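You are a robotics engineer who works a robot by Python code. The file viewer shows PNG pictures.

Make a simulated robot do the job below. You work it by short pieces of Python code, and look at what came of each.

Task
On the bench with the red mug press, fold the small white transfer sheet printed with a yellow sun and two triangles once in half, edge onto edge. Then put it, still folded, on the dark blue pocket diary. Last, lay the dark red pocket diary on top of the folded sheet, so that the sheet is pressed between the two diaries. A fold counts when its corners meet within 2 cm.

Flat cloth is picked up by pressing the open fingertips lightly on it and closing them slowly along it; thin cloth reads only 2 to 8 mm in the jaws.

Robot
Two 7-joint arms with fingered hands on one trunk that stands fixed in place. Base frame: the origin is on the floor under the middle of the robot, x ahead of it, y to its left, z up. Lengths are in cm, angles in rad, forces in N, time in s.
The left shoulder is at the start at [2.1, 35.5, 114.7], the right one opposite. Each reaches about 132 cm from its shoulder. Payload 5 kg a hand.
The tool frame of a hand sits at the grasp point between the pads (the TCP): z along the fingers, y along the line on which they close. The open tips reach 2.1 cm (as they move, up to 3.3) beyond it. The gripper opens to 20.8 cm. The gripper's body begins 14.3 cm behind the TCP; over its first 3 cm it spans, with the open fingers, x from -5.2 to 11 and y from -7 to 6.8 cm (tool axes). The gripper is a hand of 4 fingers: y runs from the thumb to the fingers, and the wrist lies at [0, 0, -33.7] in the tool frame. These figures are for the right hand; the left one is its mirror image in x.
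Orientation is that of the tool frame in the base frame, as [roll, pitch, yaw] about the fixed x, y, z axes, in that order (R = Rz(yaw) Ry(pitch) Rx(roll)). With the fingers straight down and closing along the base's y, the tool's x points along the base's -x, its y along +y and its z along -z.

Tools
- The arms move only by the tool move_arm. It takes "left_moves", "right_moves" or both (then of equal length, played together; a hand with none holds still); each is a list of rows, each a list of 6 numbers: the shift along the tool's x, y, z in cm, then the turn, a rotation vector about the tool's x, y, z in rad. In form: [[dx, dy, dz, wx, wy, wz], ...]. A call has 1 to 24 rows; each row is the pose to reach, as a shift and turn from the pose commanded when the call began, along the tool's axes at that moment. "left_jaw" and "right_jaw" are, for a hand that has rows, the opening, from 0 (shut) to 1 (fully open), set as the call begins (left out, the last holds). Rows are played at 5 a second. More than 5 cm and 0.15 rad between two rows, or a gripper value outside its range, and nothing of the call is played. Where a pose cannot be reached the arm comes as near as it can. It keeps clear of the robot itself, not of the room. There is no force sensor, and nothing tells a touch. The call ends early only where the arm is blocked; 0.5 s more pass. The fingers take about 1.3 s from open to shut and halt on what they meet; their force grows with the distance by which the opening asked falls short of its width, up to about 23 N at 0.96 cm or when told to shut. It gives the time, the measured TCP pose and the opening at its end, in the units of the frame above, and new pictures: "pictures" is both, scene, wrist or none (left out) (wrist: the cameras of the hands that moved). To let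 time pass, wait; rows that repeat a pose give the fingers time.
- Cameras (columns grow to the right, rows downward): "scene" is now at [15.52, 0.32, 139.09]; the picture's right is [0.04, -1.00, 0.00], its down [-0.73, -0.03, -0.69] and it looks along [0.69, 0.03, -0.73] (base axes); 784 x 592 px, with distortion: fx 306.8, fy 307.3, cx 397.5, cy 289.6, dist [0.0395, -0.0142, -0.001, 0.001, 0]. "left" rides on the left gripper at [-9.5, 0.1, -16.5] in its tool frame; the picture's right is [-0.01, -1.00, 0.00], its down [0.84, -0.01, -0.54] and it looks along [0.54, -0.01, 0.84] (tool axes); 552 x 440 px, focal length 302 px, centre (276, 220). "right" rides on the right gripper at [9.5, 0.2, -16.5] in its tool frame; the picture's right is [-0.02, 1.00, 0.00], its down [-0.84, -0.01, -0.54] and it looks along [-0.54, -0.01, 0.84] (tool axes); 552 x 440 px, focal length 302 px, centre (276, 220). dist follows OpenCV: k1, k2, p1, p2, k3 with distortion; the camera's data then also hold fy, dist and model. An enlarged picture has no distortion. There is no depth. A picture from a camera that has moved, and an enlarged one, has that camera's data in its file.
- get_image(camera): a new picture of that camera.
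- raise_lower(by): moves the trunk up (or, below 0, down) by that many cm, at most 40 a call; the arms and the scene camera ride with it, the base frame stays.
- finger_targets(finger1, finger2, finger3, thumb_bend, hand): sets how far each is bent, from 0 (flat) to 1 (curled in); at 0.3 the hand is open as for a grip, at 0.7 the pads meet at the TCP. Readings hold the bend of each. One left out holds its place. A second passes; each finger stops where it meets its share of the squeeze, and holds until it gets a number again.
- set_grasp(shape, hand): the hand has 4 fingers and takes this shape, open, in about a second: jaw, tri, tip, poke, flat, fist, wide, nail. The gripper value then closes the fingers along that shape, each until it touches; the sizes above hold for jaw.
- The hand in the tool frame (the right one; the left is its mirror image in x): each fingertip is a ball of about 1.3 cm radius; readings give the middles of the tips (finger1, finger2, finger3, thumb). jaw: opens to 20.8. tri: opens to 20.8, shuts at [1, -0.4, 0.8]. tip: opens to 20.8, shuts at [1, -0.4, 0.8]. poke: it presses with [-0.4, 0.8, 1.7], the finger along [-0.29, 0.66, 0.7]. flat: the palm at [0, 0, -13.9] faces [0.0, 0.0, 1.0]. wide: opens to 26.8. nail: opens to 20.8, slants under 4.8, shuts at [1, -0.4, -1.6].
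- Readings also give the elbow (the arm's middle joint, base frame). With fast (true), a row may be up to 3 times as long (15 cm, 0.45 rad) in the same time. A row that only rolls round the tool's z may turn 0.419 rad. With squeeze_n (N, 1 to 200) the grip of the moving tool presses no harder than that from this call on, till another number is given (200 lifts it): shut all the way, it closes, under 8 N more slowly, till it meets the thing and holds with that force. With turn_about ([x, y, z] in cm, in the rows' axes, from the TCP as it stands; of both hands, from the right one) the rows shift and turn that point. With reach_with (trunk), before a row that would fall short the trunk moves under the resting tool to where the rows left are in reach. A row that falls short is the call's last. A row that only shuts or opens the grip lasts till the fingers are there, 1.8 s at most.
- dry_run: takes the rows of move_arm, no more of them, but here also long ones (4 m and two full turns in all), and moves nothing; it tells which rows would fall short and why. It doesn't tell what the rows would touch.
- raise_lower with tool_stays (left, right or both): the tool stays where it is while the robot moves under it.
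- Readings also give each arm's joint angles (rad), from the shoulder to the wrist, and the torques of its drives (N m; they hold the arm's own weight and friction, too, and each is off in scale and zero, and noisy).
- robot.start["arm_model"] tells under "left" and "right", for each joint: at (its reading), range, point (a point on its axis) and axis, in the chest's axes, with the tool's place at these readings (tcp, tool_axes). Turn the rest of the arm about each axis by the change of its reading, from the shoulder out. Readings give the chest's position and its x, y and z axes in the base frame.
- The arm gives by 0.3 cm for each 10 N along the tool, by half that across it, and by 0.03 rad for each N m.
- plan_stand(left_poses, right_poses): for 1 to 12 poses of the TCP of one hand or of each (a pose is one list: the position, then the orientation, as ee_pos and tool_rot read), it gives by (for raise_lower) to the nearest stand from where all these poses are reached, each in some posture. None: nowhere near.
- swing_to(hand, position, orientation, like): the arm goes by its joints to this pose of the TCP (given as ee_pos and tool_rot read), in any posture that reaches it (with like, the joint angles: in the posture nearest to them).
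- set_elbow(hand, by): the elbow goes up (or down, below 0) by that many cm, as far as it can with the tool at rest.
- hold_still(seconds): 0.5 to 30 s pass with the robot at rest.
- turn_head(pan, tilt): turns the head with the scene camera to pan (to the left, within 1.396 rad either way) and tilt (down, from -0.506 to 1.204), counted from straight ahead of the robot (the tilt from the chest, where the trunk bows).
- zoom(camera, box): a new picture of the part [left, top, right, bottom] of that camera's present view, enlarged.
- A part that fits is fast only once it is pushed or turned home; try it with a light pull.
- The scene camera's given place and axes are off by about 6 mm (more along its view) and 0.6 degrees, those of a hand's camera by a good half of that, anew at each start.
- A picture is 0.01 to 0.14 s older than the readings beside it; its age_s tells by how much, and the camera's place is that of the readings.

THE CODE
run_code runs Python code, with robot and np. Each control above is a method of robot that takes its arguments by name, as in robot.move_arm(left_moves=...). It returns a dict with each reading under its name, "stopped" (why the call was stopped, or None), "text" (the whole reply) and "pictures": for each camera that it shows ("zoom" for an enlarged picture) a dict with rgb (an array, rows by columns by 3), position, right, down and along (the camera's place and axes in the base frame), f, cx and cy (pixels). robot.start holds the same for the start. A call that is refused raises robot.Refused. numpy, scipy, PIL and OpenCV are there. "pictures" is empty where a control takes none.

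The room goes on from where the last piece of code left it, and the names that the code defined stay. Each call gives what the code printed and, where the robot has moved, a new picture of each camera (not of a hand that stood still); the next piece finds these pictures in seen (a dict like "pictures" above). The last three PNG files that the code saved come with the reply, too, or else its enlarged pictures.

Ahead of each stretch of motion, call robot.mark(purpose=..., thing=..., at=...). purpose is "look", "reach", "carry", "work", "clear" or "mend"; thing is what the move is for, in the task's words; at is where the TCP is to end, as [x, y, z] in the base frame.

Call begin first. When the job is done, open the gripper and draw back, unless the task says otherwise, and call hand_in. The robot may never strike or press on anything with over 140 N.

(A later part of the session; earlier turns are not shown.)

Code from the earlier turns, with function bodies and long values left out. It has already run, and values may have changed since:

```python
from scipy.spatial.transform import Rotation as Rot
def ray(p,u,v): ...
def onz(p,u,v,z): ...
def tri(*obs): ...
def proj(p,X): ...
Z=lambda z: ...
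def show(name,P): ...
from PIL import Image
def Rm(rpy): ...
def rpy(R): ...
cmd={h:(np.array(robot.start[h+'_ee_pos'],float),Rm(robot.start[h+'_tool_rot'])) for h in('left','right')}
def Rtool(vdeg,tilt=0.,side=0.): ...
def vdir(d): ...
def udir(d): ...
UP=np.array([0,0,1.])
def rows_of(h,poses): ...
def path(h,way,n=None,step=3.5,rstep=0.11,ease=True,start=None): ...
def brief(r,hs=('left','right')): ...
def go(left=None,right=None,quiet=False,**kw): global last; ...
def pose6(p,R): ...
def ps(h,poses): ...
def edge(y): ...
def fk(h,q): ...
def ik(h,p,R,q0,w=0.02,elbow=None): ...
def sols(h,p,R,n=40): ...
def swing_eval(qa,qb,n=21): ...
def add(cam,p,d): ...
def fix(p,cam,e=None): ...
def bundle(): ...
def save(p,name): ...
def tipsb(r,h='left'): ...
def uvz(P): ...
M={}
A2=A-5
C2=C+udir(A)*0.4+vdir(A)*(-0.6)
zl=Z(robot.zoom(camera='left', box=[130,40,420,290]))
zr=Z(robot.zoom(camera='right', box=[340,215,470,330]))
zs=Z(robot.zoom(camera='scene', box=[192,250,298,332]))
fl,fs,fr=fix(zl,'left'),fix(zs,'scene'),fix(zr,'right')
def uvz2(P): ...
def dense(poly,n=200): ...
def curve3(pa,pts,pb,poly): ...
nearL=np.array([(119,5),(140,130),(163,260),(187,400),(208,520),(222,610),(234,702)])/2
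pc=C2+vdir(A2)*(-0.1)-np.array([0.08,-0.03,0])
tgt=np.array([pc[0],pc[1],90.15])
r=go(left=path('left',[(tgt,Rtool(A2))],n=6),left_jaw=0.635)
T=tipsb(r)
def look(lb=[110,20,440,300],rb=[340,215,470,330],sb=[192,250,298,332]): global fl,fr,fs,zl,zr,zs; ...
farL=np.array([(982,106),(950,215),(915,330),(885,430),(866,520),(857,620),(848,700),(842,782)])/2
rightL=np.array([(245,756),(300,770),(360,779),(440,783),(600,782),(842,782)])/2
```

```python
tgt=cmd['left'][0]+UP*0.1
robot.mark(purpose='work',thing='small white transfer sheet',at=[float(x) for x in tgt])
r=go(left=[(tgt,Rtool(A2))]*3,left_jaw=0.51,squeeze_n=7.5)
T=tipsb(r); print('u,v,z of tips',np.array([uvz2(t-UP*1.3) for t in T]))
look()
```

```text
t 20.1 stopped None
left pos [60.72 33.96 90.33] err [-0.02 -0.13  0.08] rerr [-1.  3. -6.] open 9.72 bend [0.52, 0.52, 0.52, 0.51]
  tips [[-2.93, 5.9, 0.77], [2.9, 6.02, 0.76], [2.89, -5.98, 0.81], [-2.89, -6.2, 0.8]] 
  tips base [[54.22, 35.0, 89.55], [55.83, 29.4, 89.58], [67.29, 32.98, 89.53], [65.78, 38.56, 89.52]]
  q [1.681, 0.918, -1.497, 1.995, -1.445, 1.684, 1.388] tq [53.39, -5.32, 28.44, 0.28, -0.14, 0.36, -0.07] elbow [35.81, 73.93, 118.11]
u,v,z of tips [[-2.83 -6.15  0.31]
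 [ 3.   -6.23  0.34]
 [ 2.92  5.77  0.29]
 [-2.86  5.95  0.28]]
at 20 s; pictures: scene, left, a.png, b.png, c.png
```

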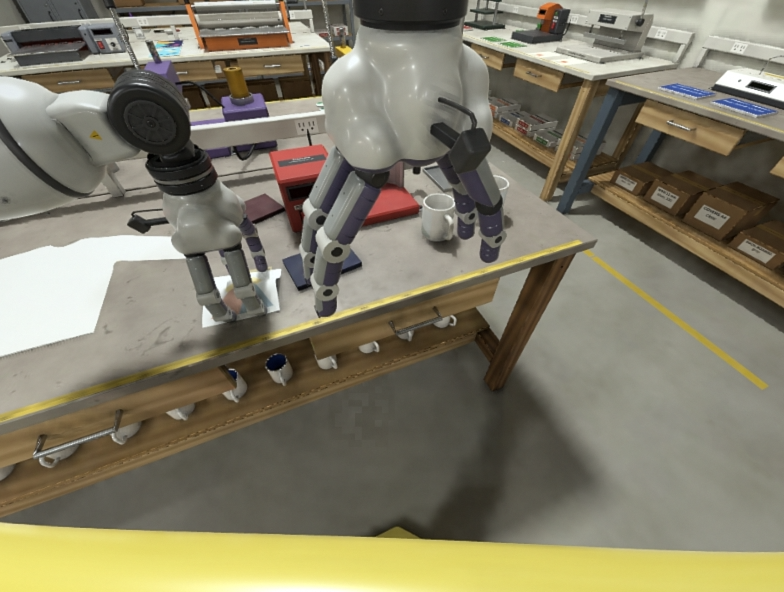

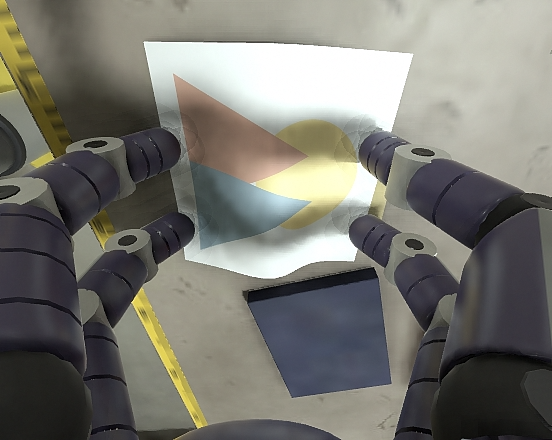

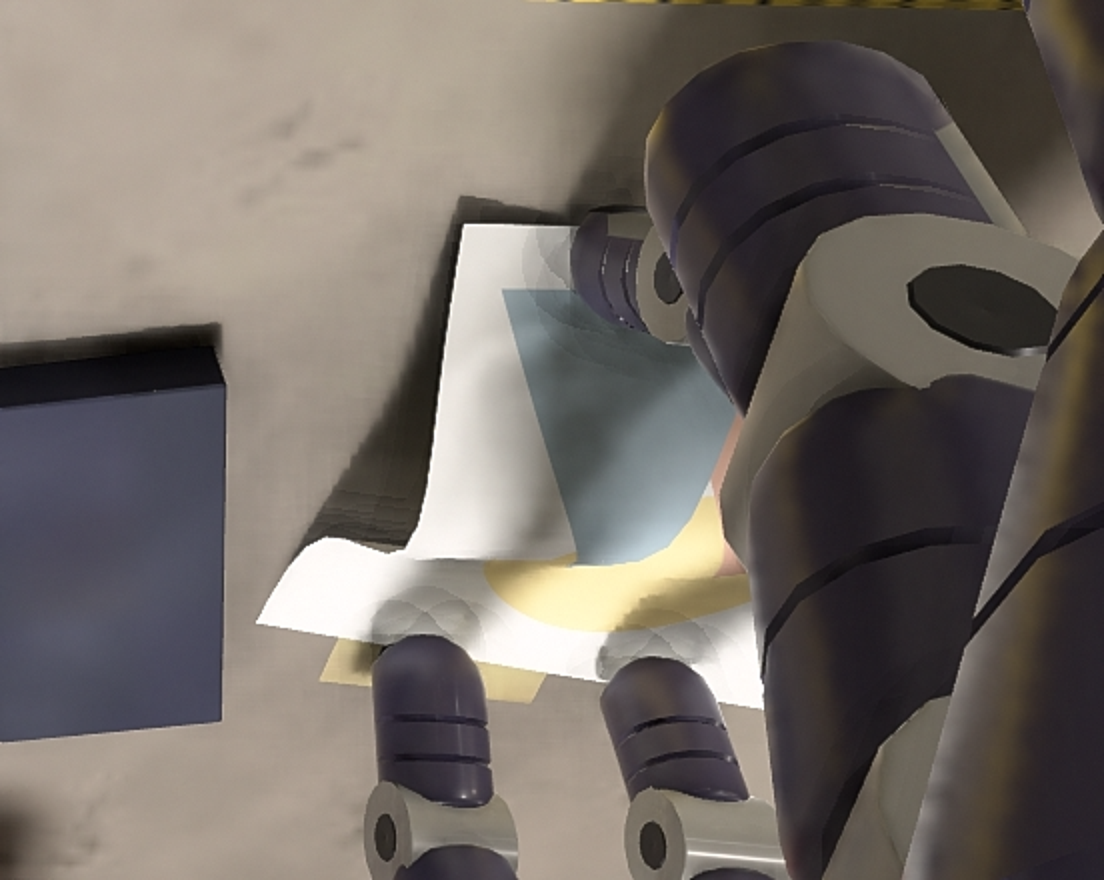

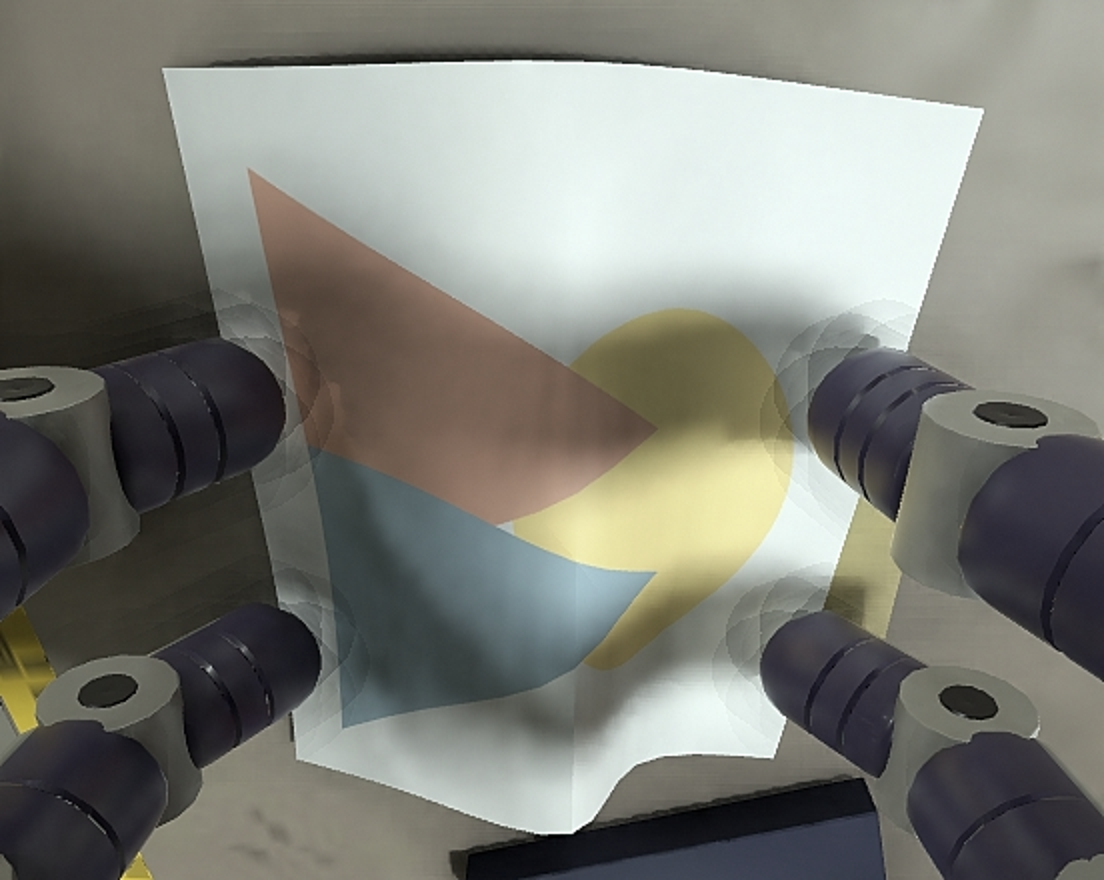

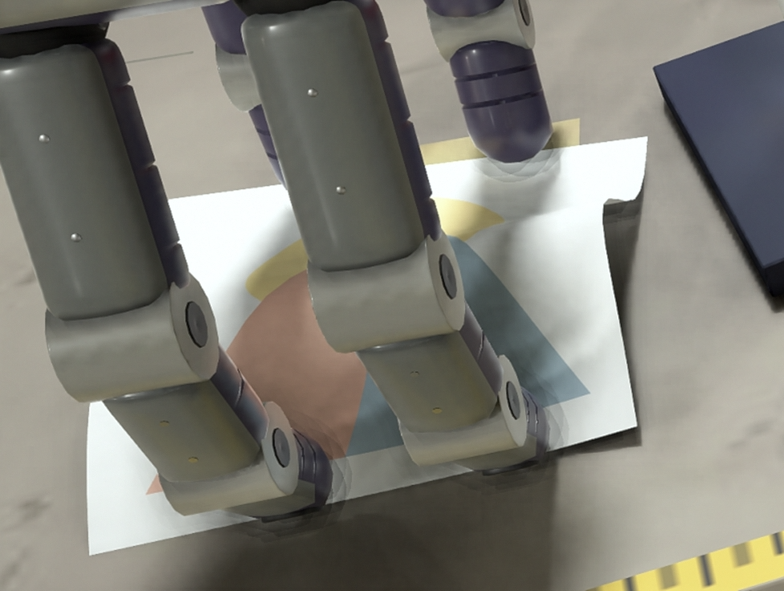

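```python
for n,o in dict(NL=[(fl,81,34),(fs,90,555)],rc=[(fl,124,84),(fs,146,495)],ra=[(fl,329,214),(fr,362,288)],NR=[(fl,148.5,380),(fs,637,426),(fr,231.5,112)],FR=[(fl,387,379),(fs,647,137),(fr,128,312)],bc=[(fl,171.5,364),(fs,591,394),(fr,251,145)],gap=[(fl,254,263),(fr,354,246)],ridgeR=[(fl,287,416),(fs,603,205)]).items():
    x,e=tri(*o); M[n]=x; print(n,uvz2(x),e)
print('FL',[uvz2(onz(fl,492,54,z)) for z in(88.2,88.7,89.2)])
farL=np.array([(984,108),(950,215),(908,345),(860,500),(825,605),(775,758)])/2
nearL=np.array([(162,68),(190,200),(220,335),(255,490),(275,600),(297,760)])/2
print('far (scene)');[print(uvz2(x)) for x in curve3(fs,[(172,198),(230,191),(280,185),(430,164),(570,146)],fl,farL)]
print('far (right)');[print(uvz2(x)) for x in curve3(fr,np.array([(340,638),(500,666),(590,680),(750,706)])/2,fl,farL)]
print('near');[print(uvz2(x)) for x in curve3(fs,[(150,541),(220,527),(350,497),(440,476),(580,441)],fl,nearL)]
leftL=np.array([(162,68),(350,66),(520,60),(650,66),(800,85),(984,108)])/2
print('left');[print(uvz2(x)) for x in curve3(fs,[(88,520),(87,470),(88,410)],fl,leftL)]
print(robot.dry_run(left_moves=[[0,0,0,0,0,0]])['text'])
```

```text
NL [-8.41 -6.82 -0.13] [0.04, 0.04]
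rc [-6.92 -5.43  0.37] [0.04, 0.04]
ra [-2.72  2.02  1.7 ] [0.04, 0.04]
NR [ 6.48 -6.36  0.61] [0.18, 0.25, 0.19]
FR [6.85 6.11 0.38] [0.3, 0.12, 0.21]
bc [ 5.22 -5.    0.9 ] [0.15, 0.27, 0.22]
gap [-0.86 -0.84  2.18] [0.07, 0.07]
ridgeR [6.36 0.56 3.05] [0.22, 0.22]
FL [array([-8.04,  7.44,  0.26]), array([-8.07,  7.24,  0.76]), array([-8.1 ,  7.04,  1.26])]
far (scene)
[-7.88  7.45  0.19]
[-6.08  7.24  0.26]
[-4.54  7.07  0.28]
[0.19 6.49 0.58]
[4.64 5.89 0.83]
far (right)
[5.18 5.66 1.29]
[0.93 6.17 1.16]
[-1.58  6.51  0.97]
[-6.05  7.03  0.77]
near
[-6.9  -6.75 -0.14]
[-5.09 -6.69 -0.2 ]
[-1.6  -6.51 -0.2 ]
[ 0.86 -6.42 -0.16]
[ 4.81 -6.37  0.1 ]
left
[-8.41 -5.99  0.38]
[-8.46 -4.48  0.82]
[-8.56 -2.46  1.18]
every row is in reach
left fingertips at the last pose, as now bent (base frame): [[53.3, 34.9, 89.4], [55.1, 29.3, 89.5], [68.2, 33.3, 89.5], [66.1, 38.8, 89.5]]
at 21 s; pictures: scene
```

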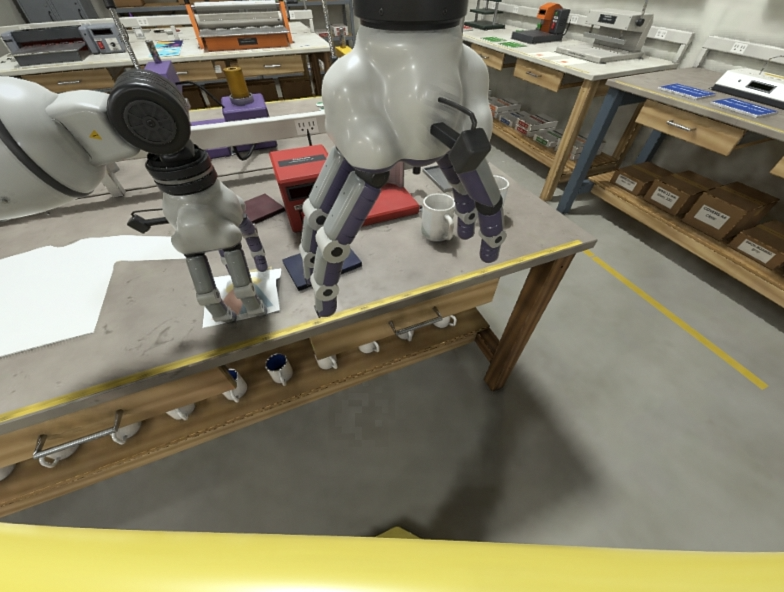

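```python
look()
print(robot.dry_run(left_moves=[[0,0,0,0,0,0]])['text'])
```

```text
every row is in reach
left fingertips at the last pose, as now bent (base frame): [[53.3, 34.9, 89.4], [55.1, 29.3, 89.5], [68.2, 33.3, 89.5], [66.1, 38.8, 89.5]]
at 21 s; pictures: scene, a.png, b.png, c.png
```

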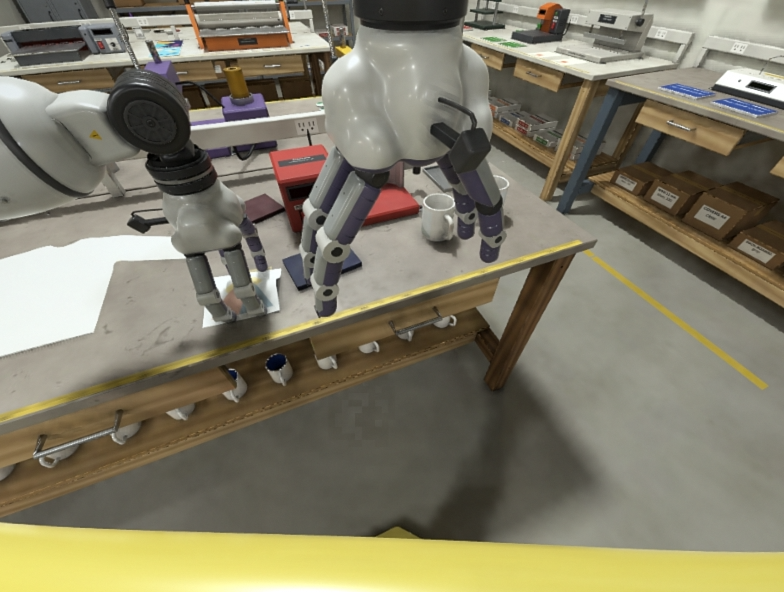

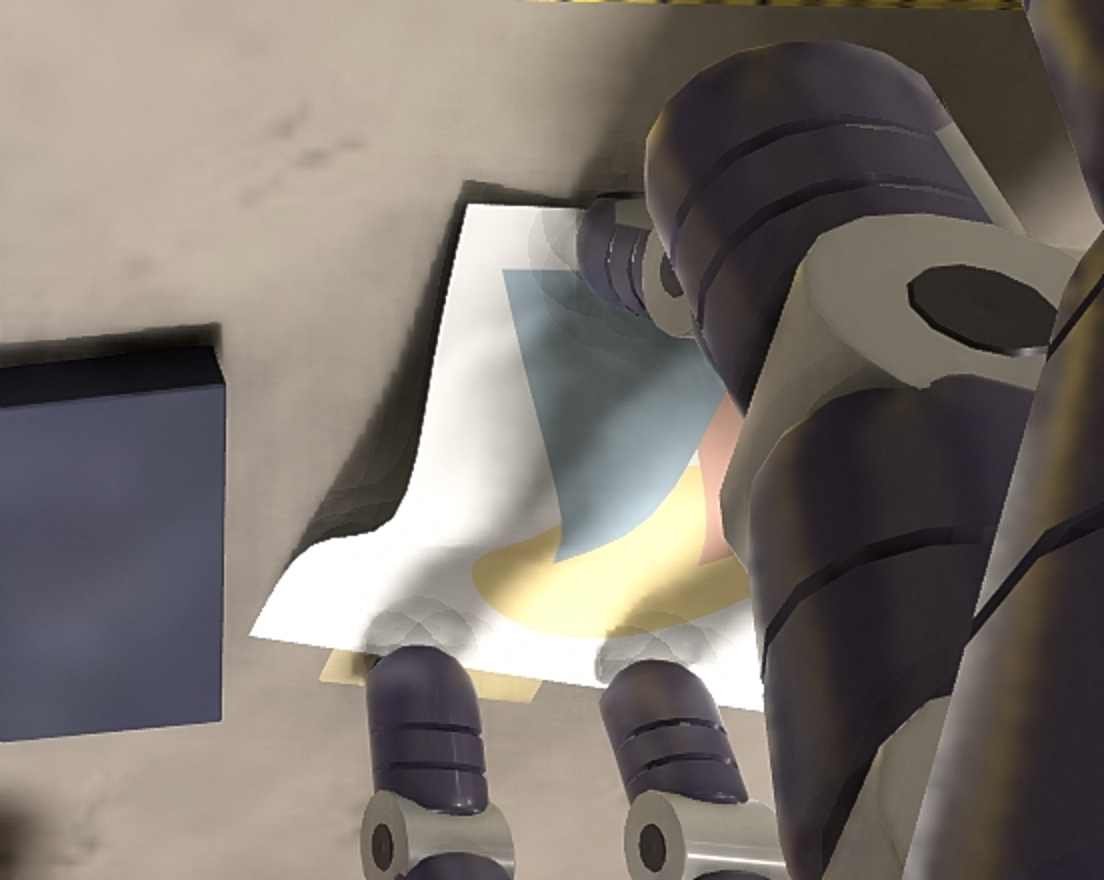

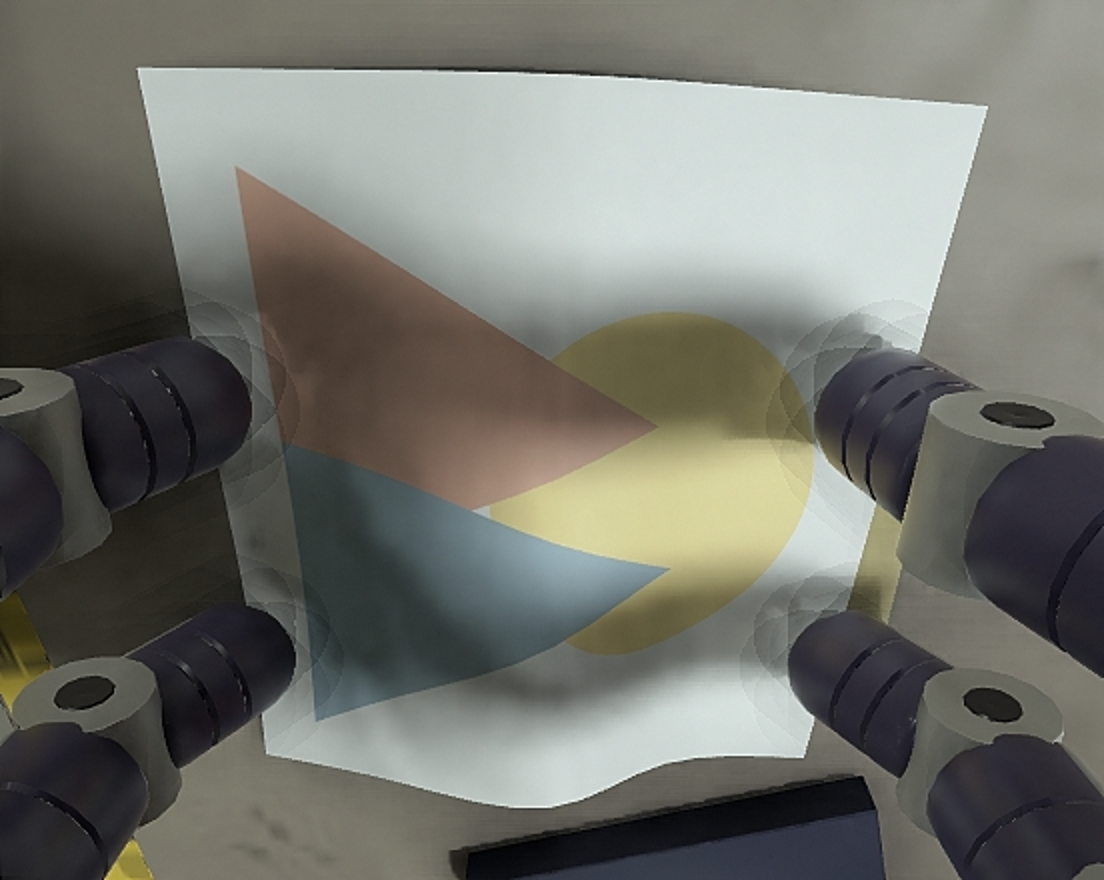

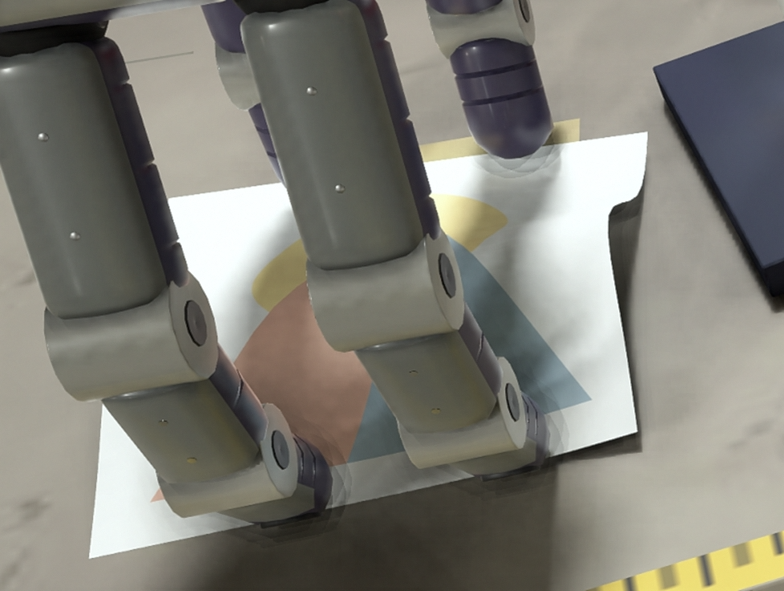

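```python
for n,o in dict(NL=[(fl,68.5,33.5),(fs,89,558)],FL=[(fl,494,53),(fs,169,198)],rc=[(fl,117.5,83),(fs,150,502)],ra=[(fl,329,213),(fr,352,283)],ba=[(fl,335.5,284.5),(fr,277.5,281.5)],NR=[(fl,133,377),(fs,637,432),(fr,233.5,102)],FR=[(fl,402,379),(fs,647,132),(fr,124,318)],bc=[(fl,158,360.5),(fs,592,401),(fr,251,134.5)],gap=[(fl,241,255),(fr,347,229)]).items():
    x,e=tri(*o); M[n]=x; print(n,uvz2(x),e)
farL=np.array([(988,106),(955,220),(922,345),(876,510),(848,605),(804,758)])/2
nearL=np.array([(137,67),(163,200),(190,335),(222,490),(245,600),(266,754)])/2
print('far (scene)');[print(uvz2(x)) for x in curve3(fs,[(230,189),(280,182),(430,162),(570,142)],fl,farL)]
print('near');[print(uvz2(x)) for x in curve3(fs,[(150,545),(220,531),(350,501),(440,480),(580,447)],fl,nearL)]
rightL=np.array([(266,754),(350,770),(440,792),(500,805),(545,808),(590,797),(640,770),(680,759),(740,756),(804,758)])/2
print('right');[print(uvz2(x)) for x in curve3(fr,np.array([(450,280),(433,370),(415,465),(400,510),(380,530),(330,539),(300,553),(275,590)])/2,fl,rightL)]
print('tips',np.array([uvz2(t) for t in [[53.3, 34.9, 89.4], [55.1, 29.3, 89.5], [68.2, 33.3, 89.5], [66.1, 38.8, 89.5]]]))
```

```text
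NL [-8.36 -7.15  0.08] [0.03, 0.03]
FL [-8.03  7.61  0.08] [0.01, 0.01]
rc [-6.88 -5.67  0.28] [0.02, 0.02]
ra [-2.53  2.13  1.26] [0.02, 0.02]
ba [0.8  2.71 1.04] [0.05, 0.05]
NR [ 6.49 -6.94  0.71] [0.08, 0.1, 0.12]
FR [6.84 6.78 0.21] [0.1, 0.1, 0.17]
bc [ 5.26 -5.52  0.89] [0.06, 0.13, 0.14]
gap [-0.75 -1.3   1.49] [0.06, 0.06]
far (scene)
[-6.13  7.44  0.16]
[-4.63  7.4   0.12]
[-0.01  7.19  0.06]
[4.45 6.84 0.2 ]
near
[-6.73 -7.14  0.13]
[-4.92 -7.13  0.11]
[-1.42 -7.05  0.22]
[ 1.02 -6.98  0.27]
[ 4.93 -6.99  0.51]
right
[ 6.36 -5.17  1.23]
[ 6.27 -3.22  1.92]
[ 6.17 -1.15  2.67]
[6.13 0.07 2.81]
[6.13 1.07 2.44]
[6.33 2.74 1.08]
[6.55 3.83 0.51]
[6.63 5.3  0.31]
tips [[-3.   -7.05  1.46]
 [ 2.89 -6.96  1.56]
 [ 2.88  6.73  1.56]
 [-2.99  6.33  1.56]]
at 21 s; pictures: none, as the robot has not moved
```

```python
robot.mark(purpose='mend',thing='small white transfer sheet',at=[float(x) for x in cmd['left'][0]])
r=robot.finger_targets(thumb_bend=0.425,hand='left'); brief(r,['left'])
T=tipsb(r); print('u,v,z of tips',np.array([uvz2(t-UP*1.3) for t in T]))
import time; time.sleep(1.0)
look()
```

```text
t 21.6 stopped None
left pos [60.84 34.05 90.42] err [ 0.1  -0.04  0.17] rerr [ 6.  3. -6.] open 13.77 bend [0.48, 0.49, 0.48, 0.45]
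  tips [[-2.89, 6.83, 0.81], [2.91, 6.79, 0.78], [2.85, -6.87, 0.91], [-2.87, -8.37, 0.87]] 
  tips base [[53.46, 34.78, 89.56], [55.23, 29.25, 89.61], [68.25, 33.37, 89.56], [67.98, 39.28, 89.59]]
  q [1.681, 0.92, -1.497, 1.998, -1.449, 1.682, 1.388] tq [51.97, -4.68, 26.66, 0.15, -0.18, 0.21, -0.11] elbow [35.81, 73.93, 118.11]
u,v,z of tips [[-2.83 -6.93  0.32]
 [ 2.97 -6.86  0.37]
 [ 2.83  6.8   0.32]
 [-2.9   8.27  0.35]]
at 22 s; pictures: scene, left, a.png, b.png, c.png
```

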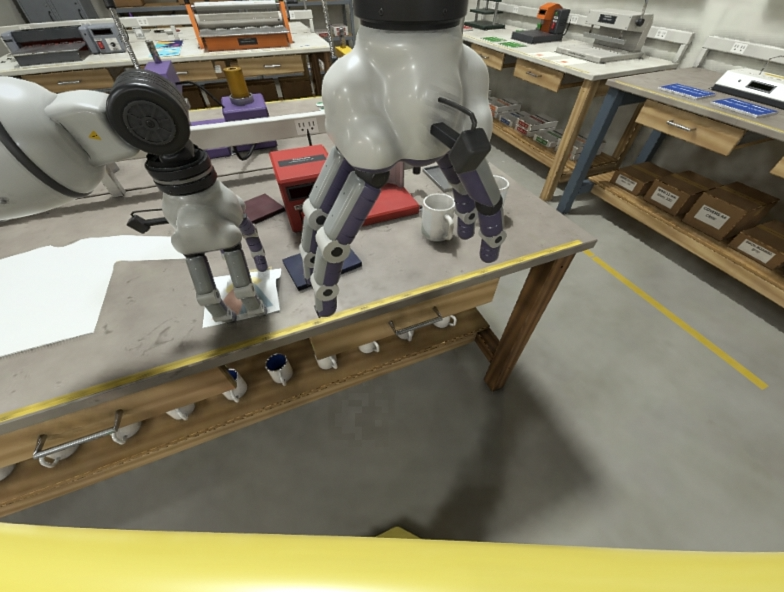

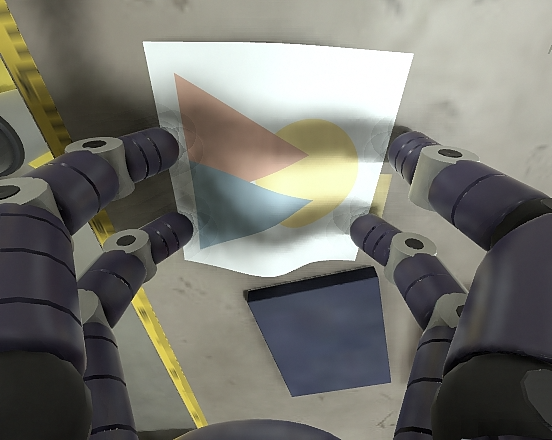

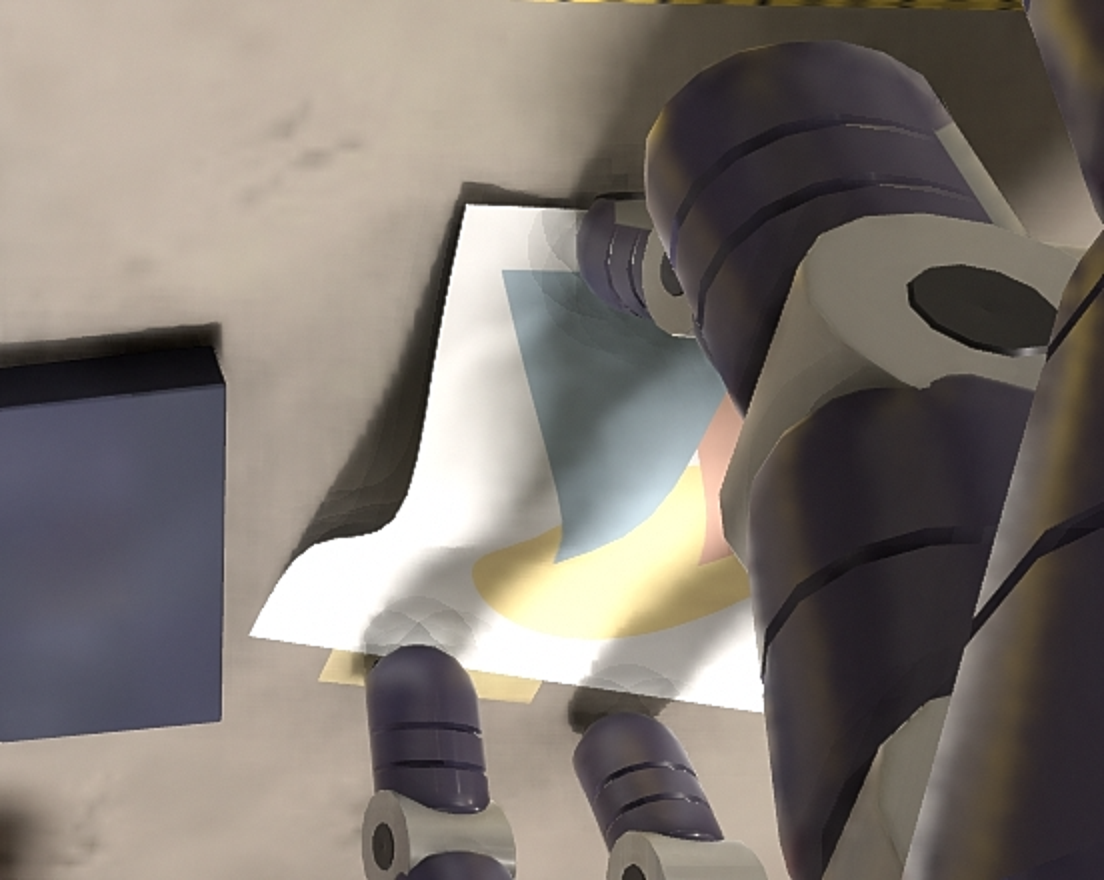

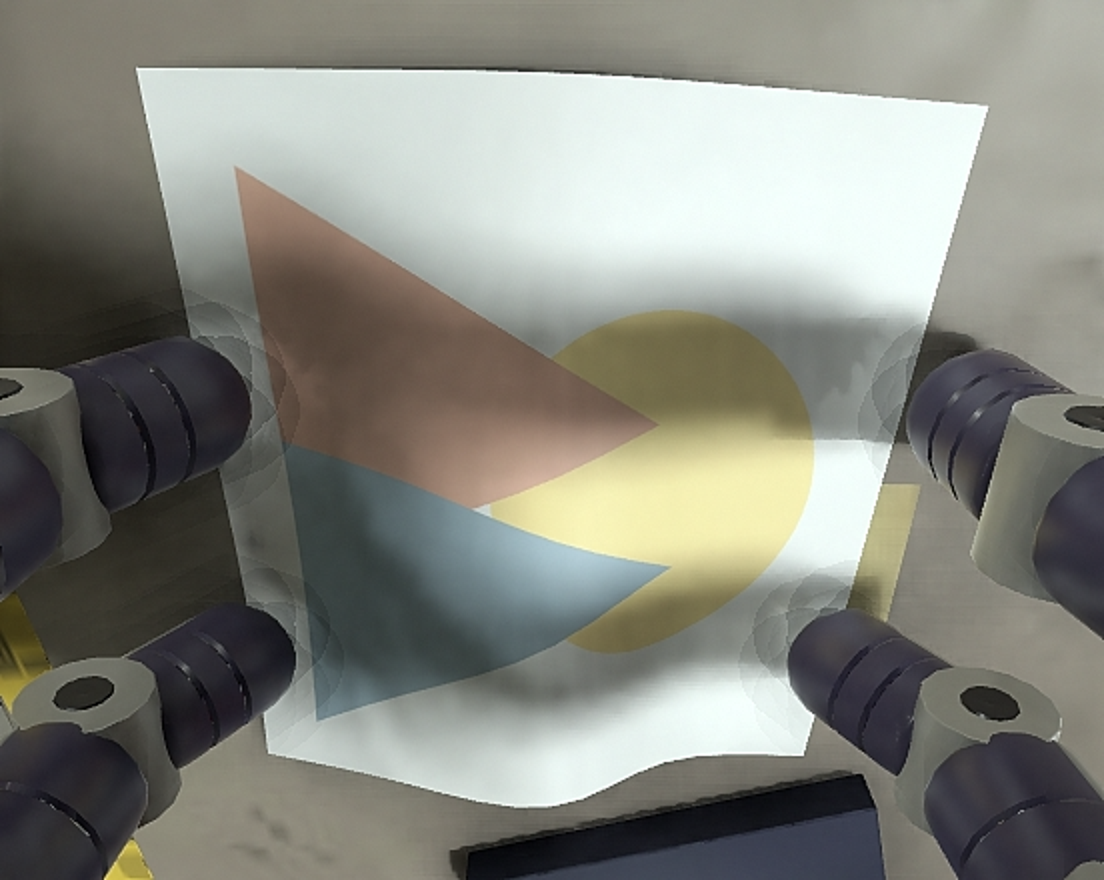

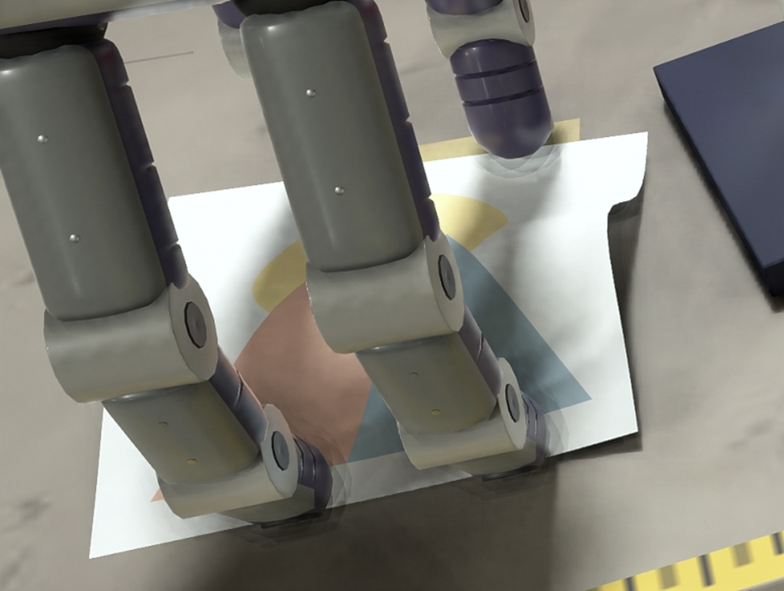

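```python
tgt=cmd['left'][0]-UP*0.17
Rc=Rtool(A2)@Rot.from_rotvec([0,0.008,0]).as_matrix()
robot.mark(purpose='work',thing='small white transfer sheet',at=[float(x) for x in tgt])
r=go(left=[(tgt,Rc)])
r=robot.finger_targets(thumb_bend=0.52,finger1=0.51,hand='left'); brief(r,['left'])
T=tipsb(r); print('u,v,z of tips',np.array([uvz2(t-UP*1.3) for t in T]))
time.sleep(1.5)
look()
print(robot.dry_run(left_moves=[[0,0,0,0,0,0]])['text'])
```

```text
t 22.3 stopped None
left pos [60.84 34.04 90.41] err [ 0.1  -0.05  0.33] rerr [ 6. -5. -6.] open 14.02 bend [0.48, 0.49, 0.48, 0.44]
  tips [[-2.89, 6.83, 0.81], [2.91, 6.79, 0.78], [2.85, -6.87, 0.91], [-2.93, -8.63, 0.8]] 
  tips base [[53.46, 34.77, 89.55], [55.23, 29.24, 89.6], [68.25, 33.36, 89.55], [68.21, 39.4, 89.65]]
  q [1.681, 0.92, -1.497, 1.998, -1.45, 1.682, 1.389] tq [50.89, -5.42, 25.77, 0.05, -0.1, 0.09, 0.1] elbow [35.81, 73.93, 118.11]
t 23.6 stopped None
left pos [60.81 34.02 90.42] err [ 0.07 -0.07  0.34] rerr [ 6. -3. -7.] open 10.56 bend [0.51, 0.49, 0.48, 0.52]
  tips [[-2.99, 6.08, 0.75], [2.91, 6.79, 0.78], [2.85, -6.87, 0.91], [-2.86, -5.98, 0.95]] 
  tips base [[54.12, 35.06, 89.62], [55.2, 29.22, 89.62], [68.22, 33.35, 89.56], [65.67, 38.53, 89.49]]
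  q [1.681, 0.92, -1.497, 2.0, -1.449, 1.682, 1.391] tq [51.75, -5.88, 26.11, -0.5, -0.66, 0.26, -0.01] elbow [35.81, 73.93, 118.11]
u,v,z of tips [[-2.91 -6.22  0.38]
 [ 3.   -6.89  0.38]
 [ 2.84  6.77  0.32]
 [-2.86  5.84  0.25]]
every row is in reach
left fingertips at the last pose, as now bent (base frame): [[54.1, 35.1, 89.2], [55.1, 29.3, 89.3], [68.2, 33.3, 89.2], [65.6, 38.6, 89.3]]
at 24 s; pictures: scene, left, a.png, b.png, c.png
```

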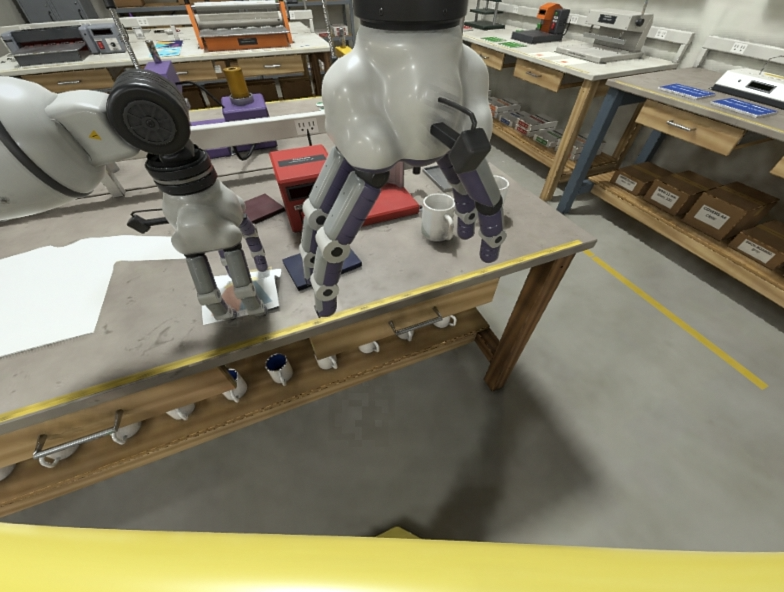

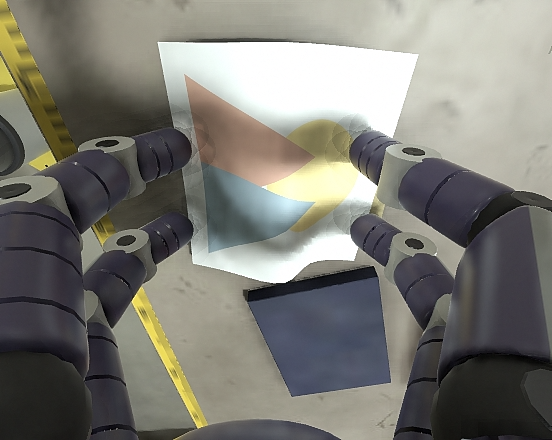

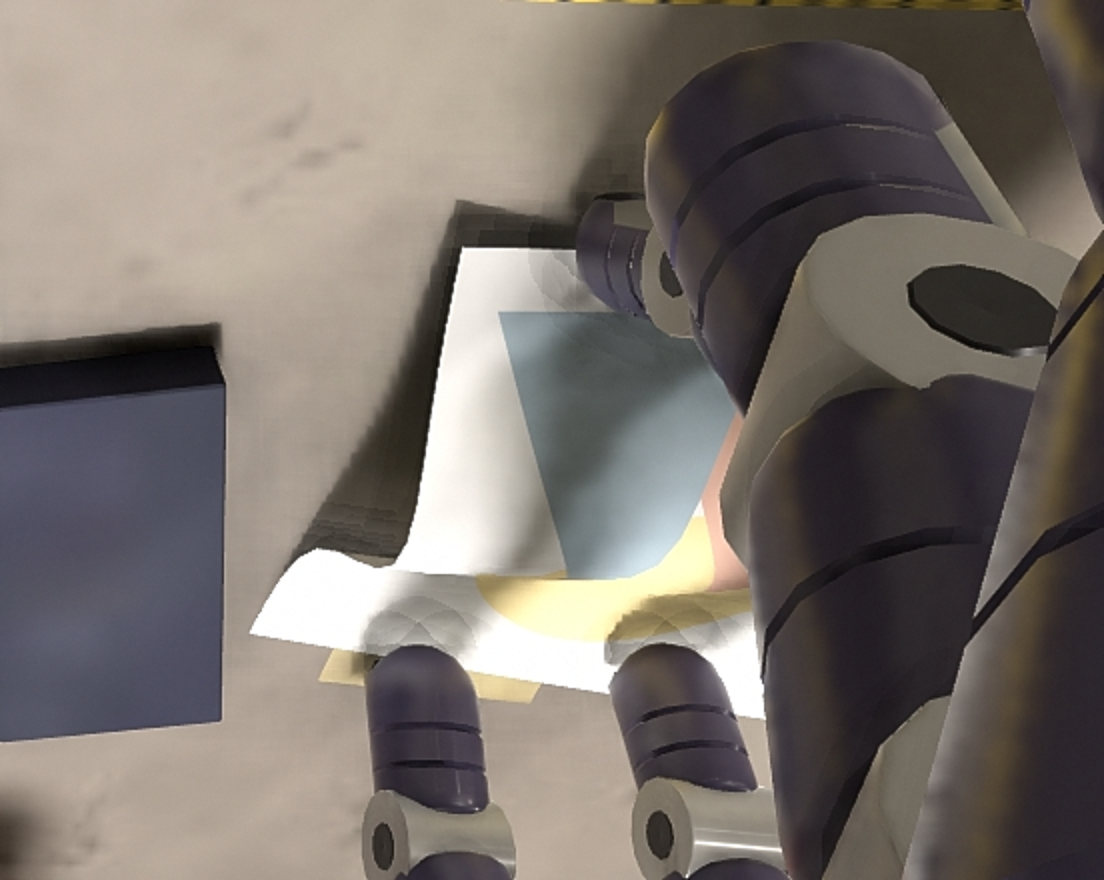

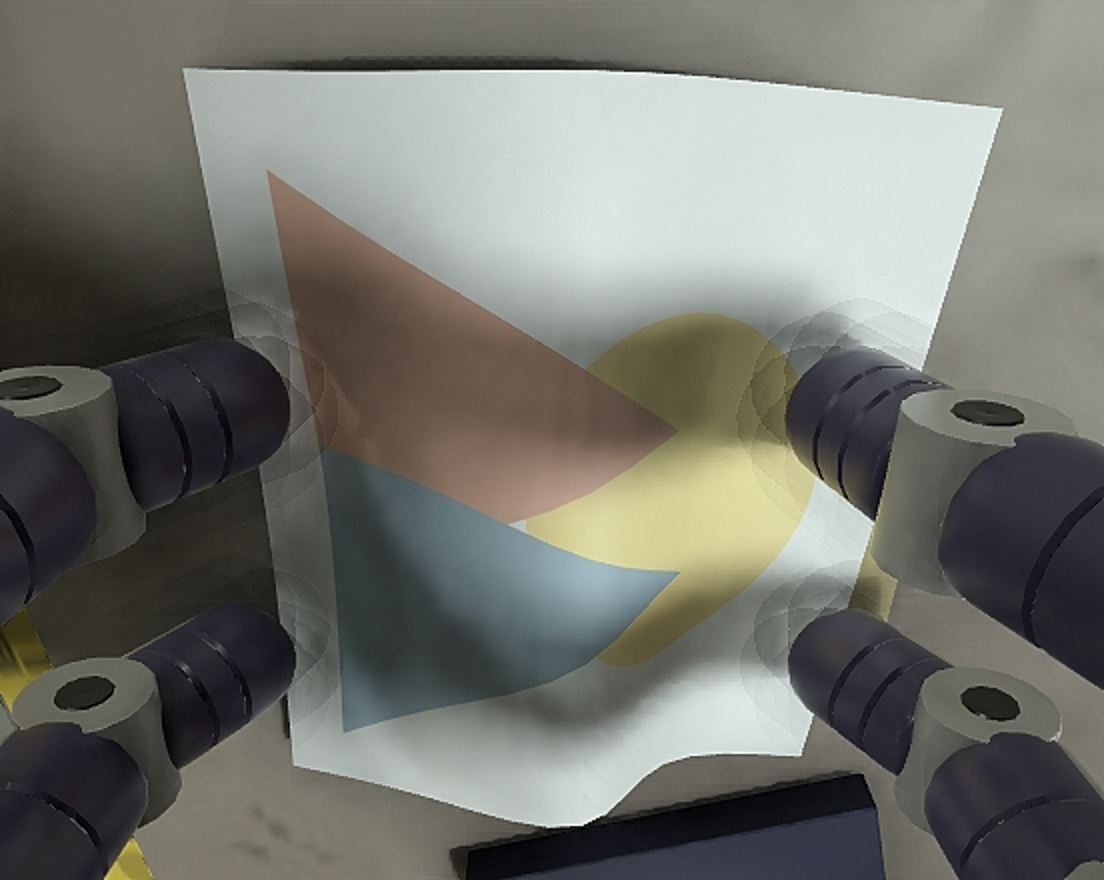

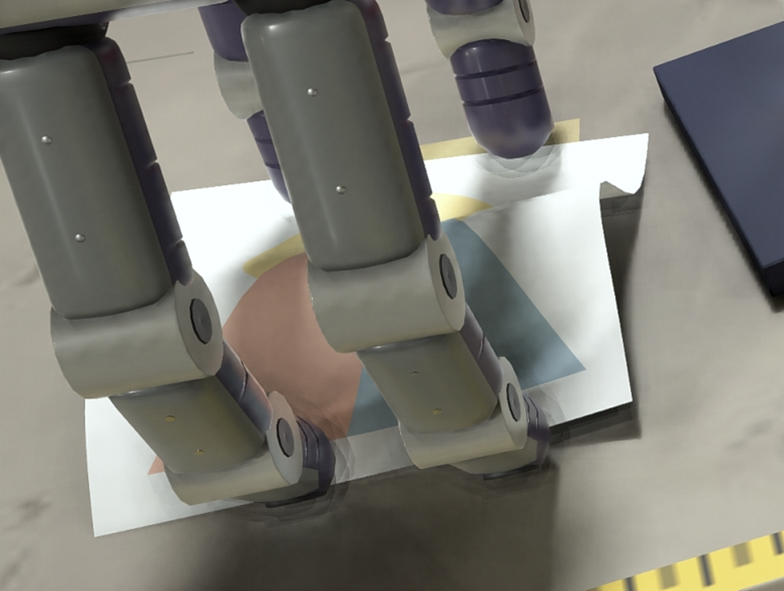

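```python
def about(pose,pt_tool,rv,shift=np.zeros(3)):
    p,R=pose; R2=R@Rot.from_rotvec(rv).as_matrix(); pt=np.array(pt_tool,float)
    return (p+R@pt-R2@pt+np.array(shift),R2)
robot.mark(purpose='mend',thing='small white transfer sheet',at=[float(x) for x in cmd['left'][0]+UP*0.3])
r=robot.finger_targets(thumb_bend=0.43,hand='left')
w=about(cmd['left'],[-3.4,0,2.4],[0,0.07,0],UP*0.08)
r=go(left=path('left',[w],n=3))
T=tipsb(r); print('u,v,z of tips',np.array([uvz2(t-UP*1.3) for t in T]))
time.sleep(1.0)
look()
```

```text
t 26.3 stopped None
left pos [60.65 34.31 90.52] err [-0.04  0.05  0.13] rerr [-6. -5. -3.] open 13.25 bend [0.51, 0.49, 0.48, 0.45]
  tips [[-2.89, 6.31, 0.87], [2.91, 6.79, 0.78], [2.85, -6.87, 0.91], [-2.9, -8.41, 0.84]] 
  tips base [[53.78, 35.15, 89.48], [55.03, 29.48, 90.0], [68.07, 33.55, 89.78], [67.85, 39.49, 89.42]]
  q [1.66, 0.969, -1.478, 2.012, -1.435, 1.627, 1.354] tq [51.45, -5.12, 28.15, 1.46, -0.31, 0.32, -0.01] elbow [34.07, 75.44, 117.82]
u,v,z of tips [[-3.09 -6.52  0.24]
 [ 2.69 -6.98  0.76]
 [ 2.6   6.68  0.54]
 [-3.14  8.2   0.18]]
at 26 s; pictures: scene, left, a.png, b.png, c.png
```

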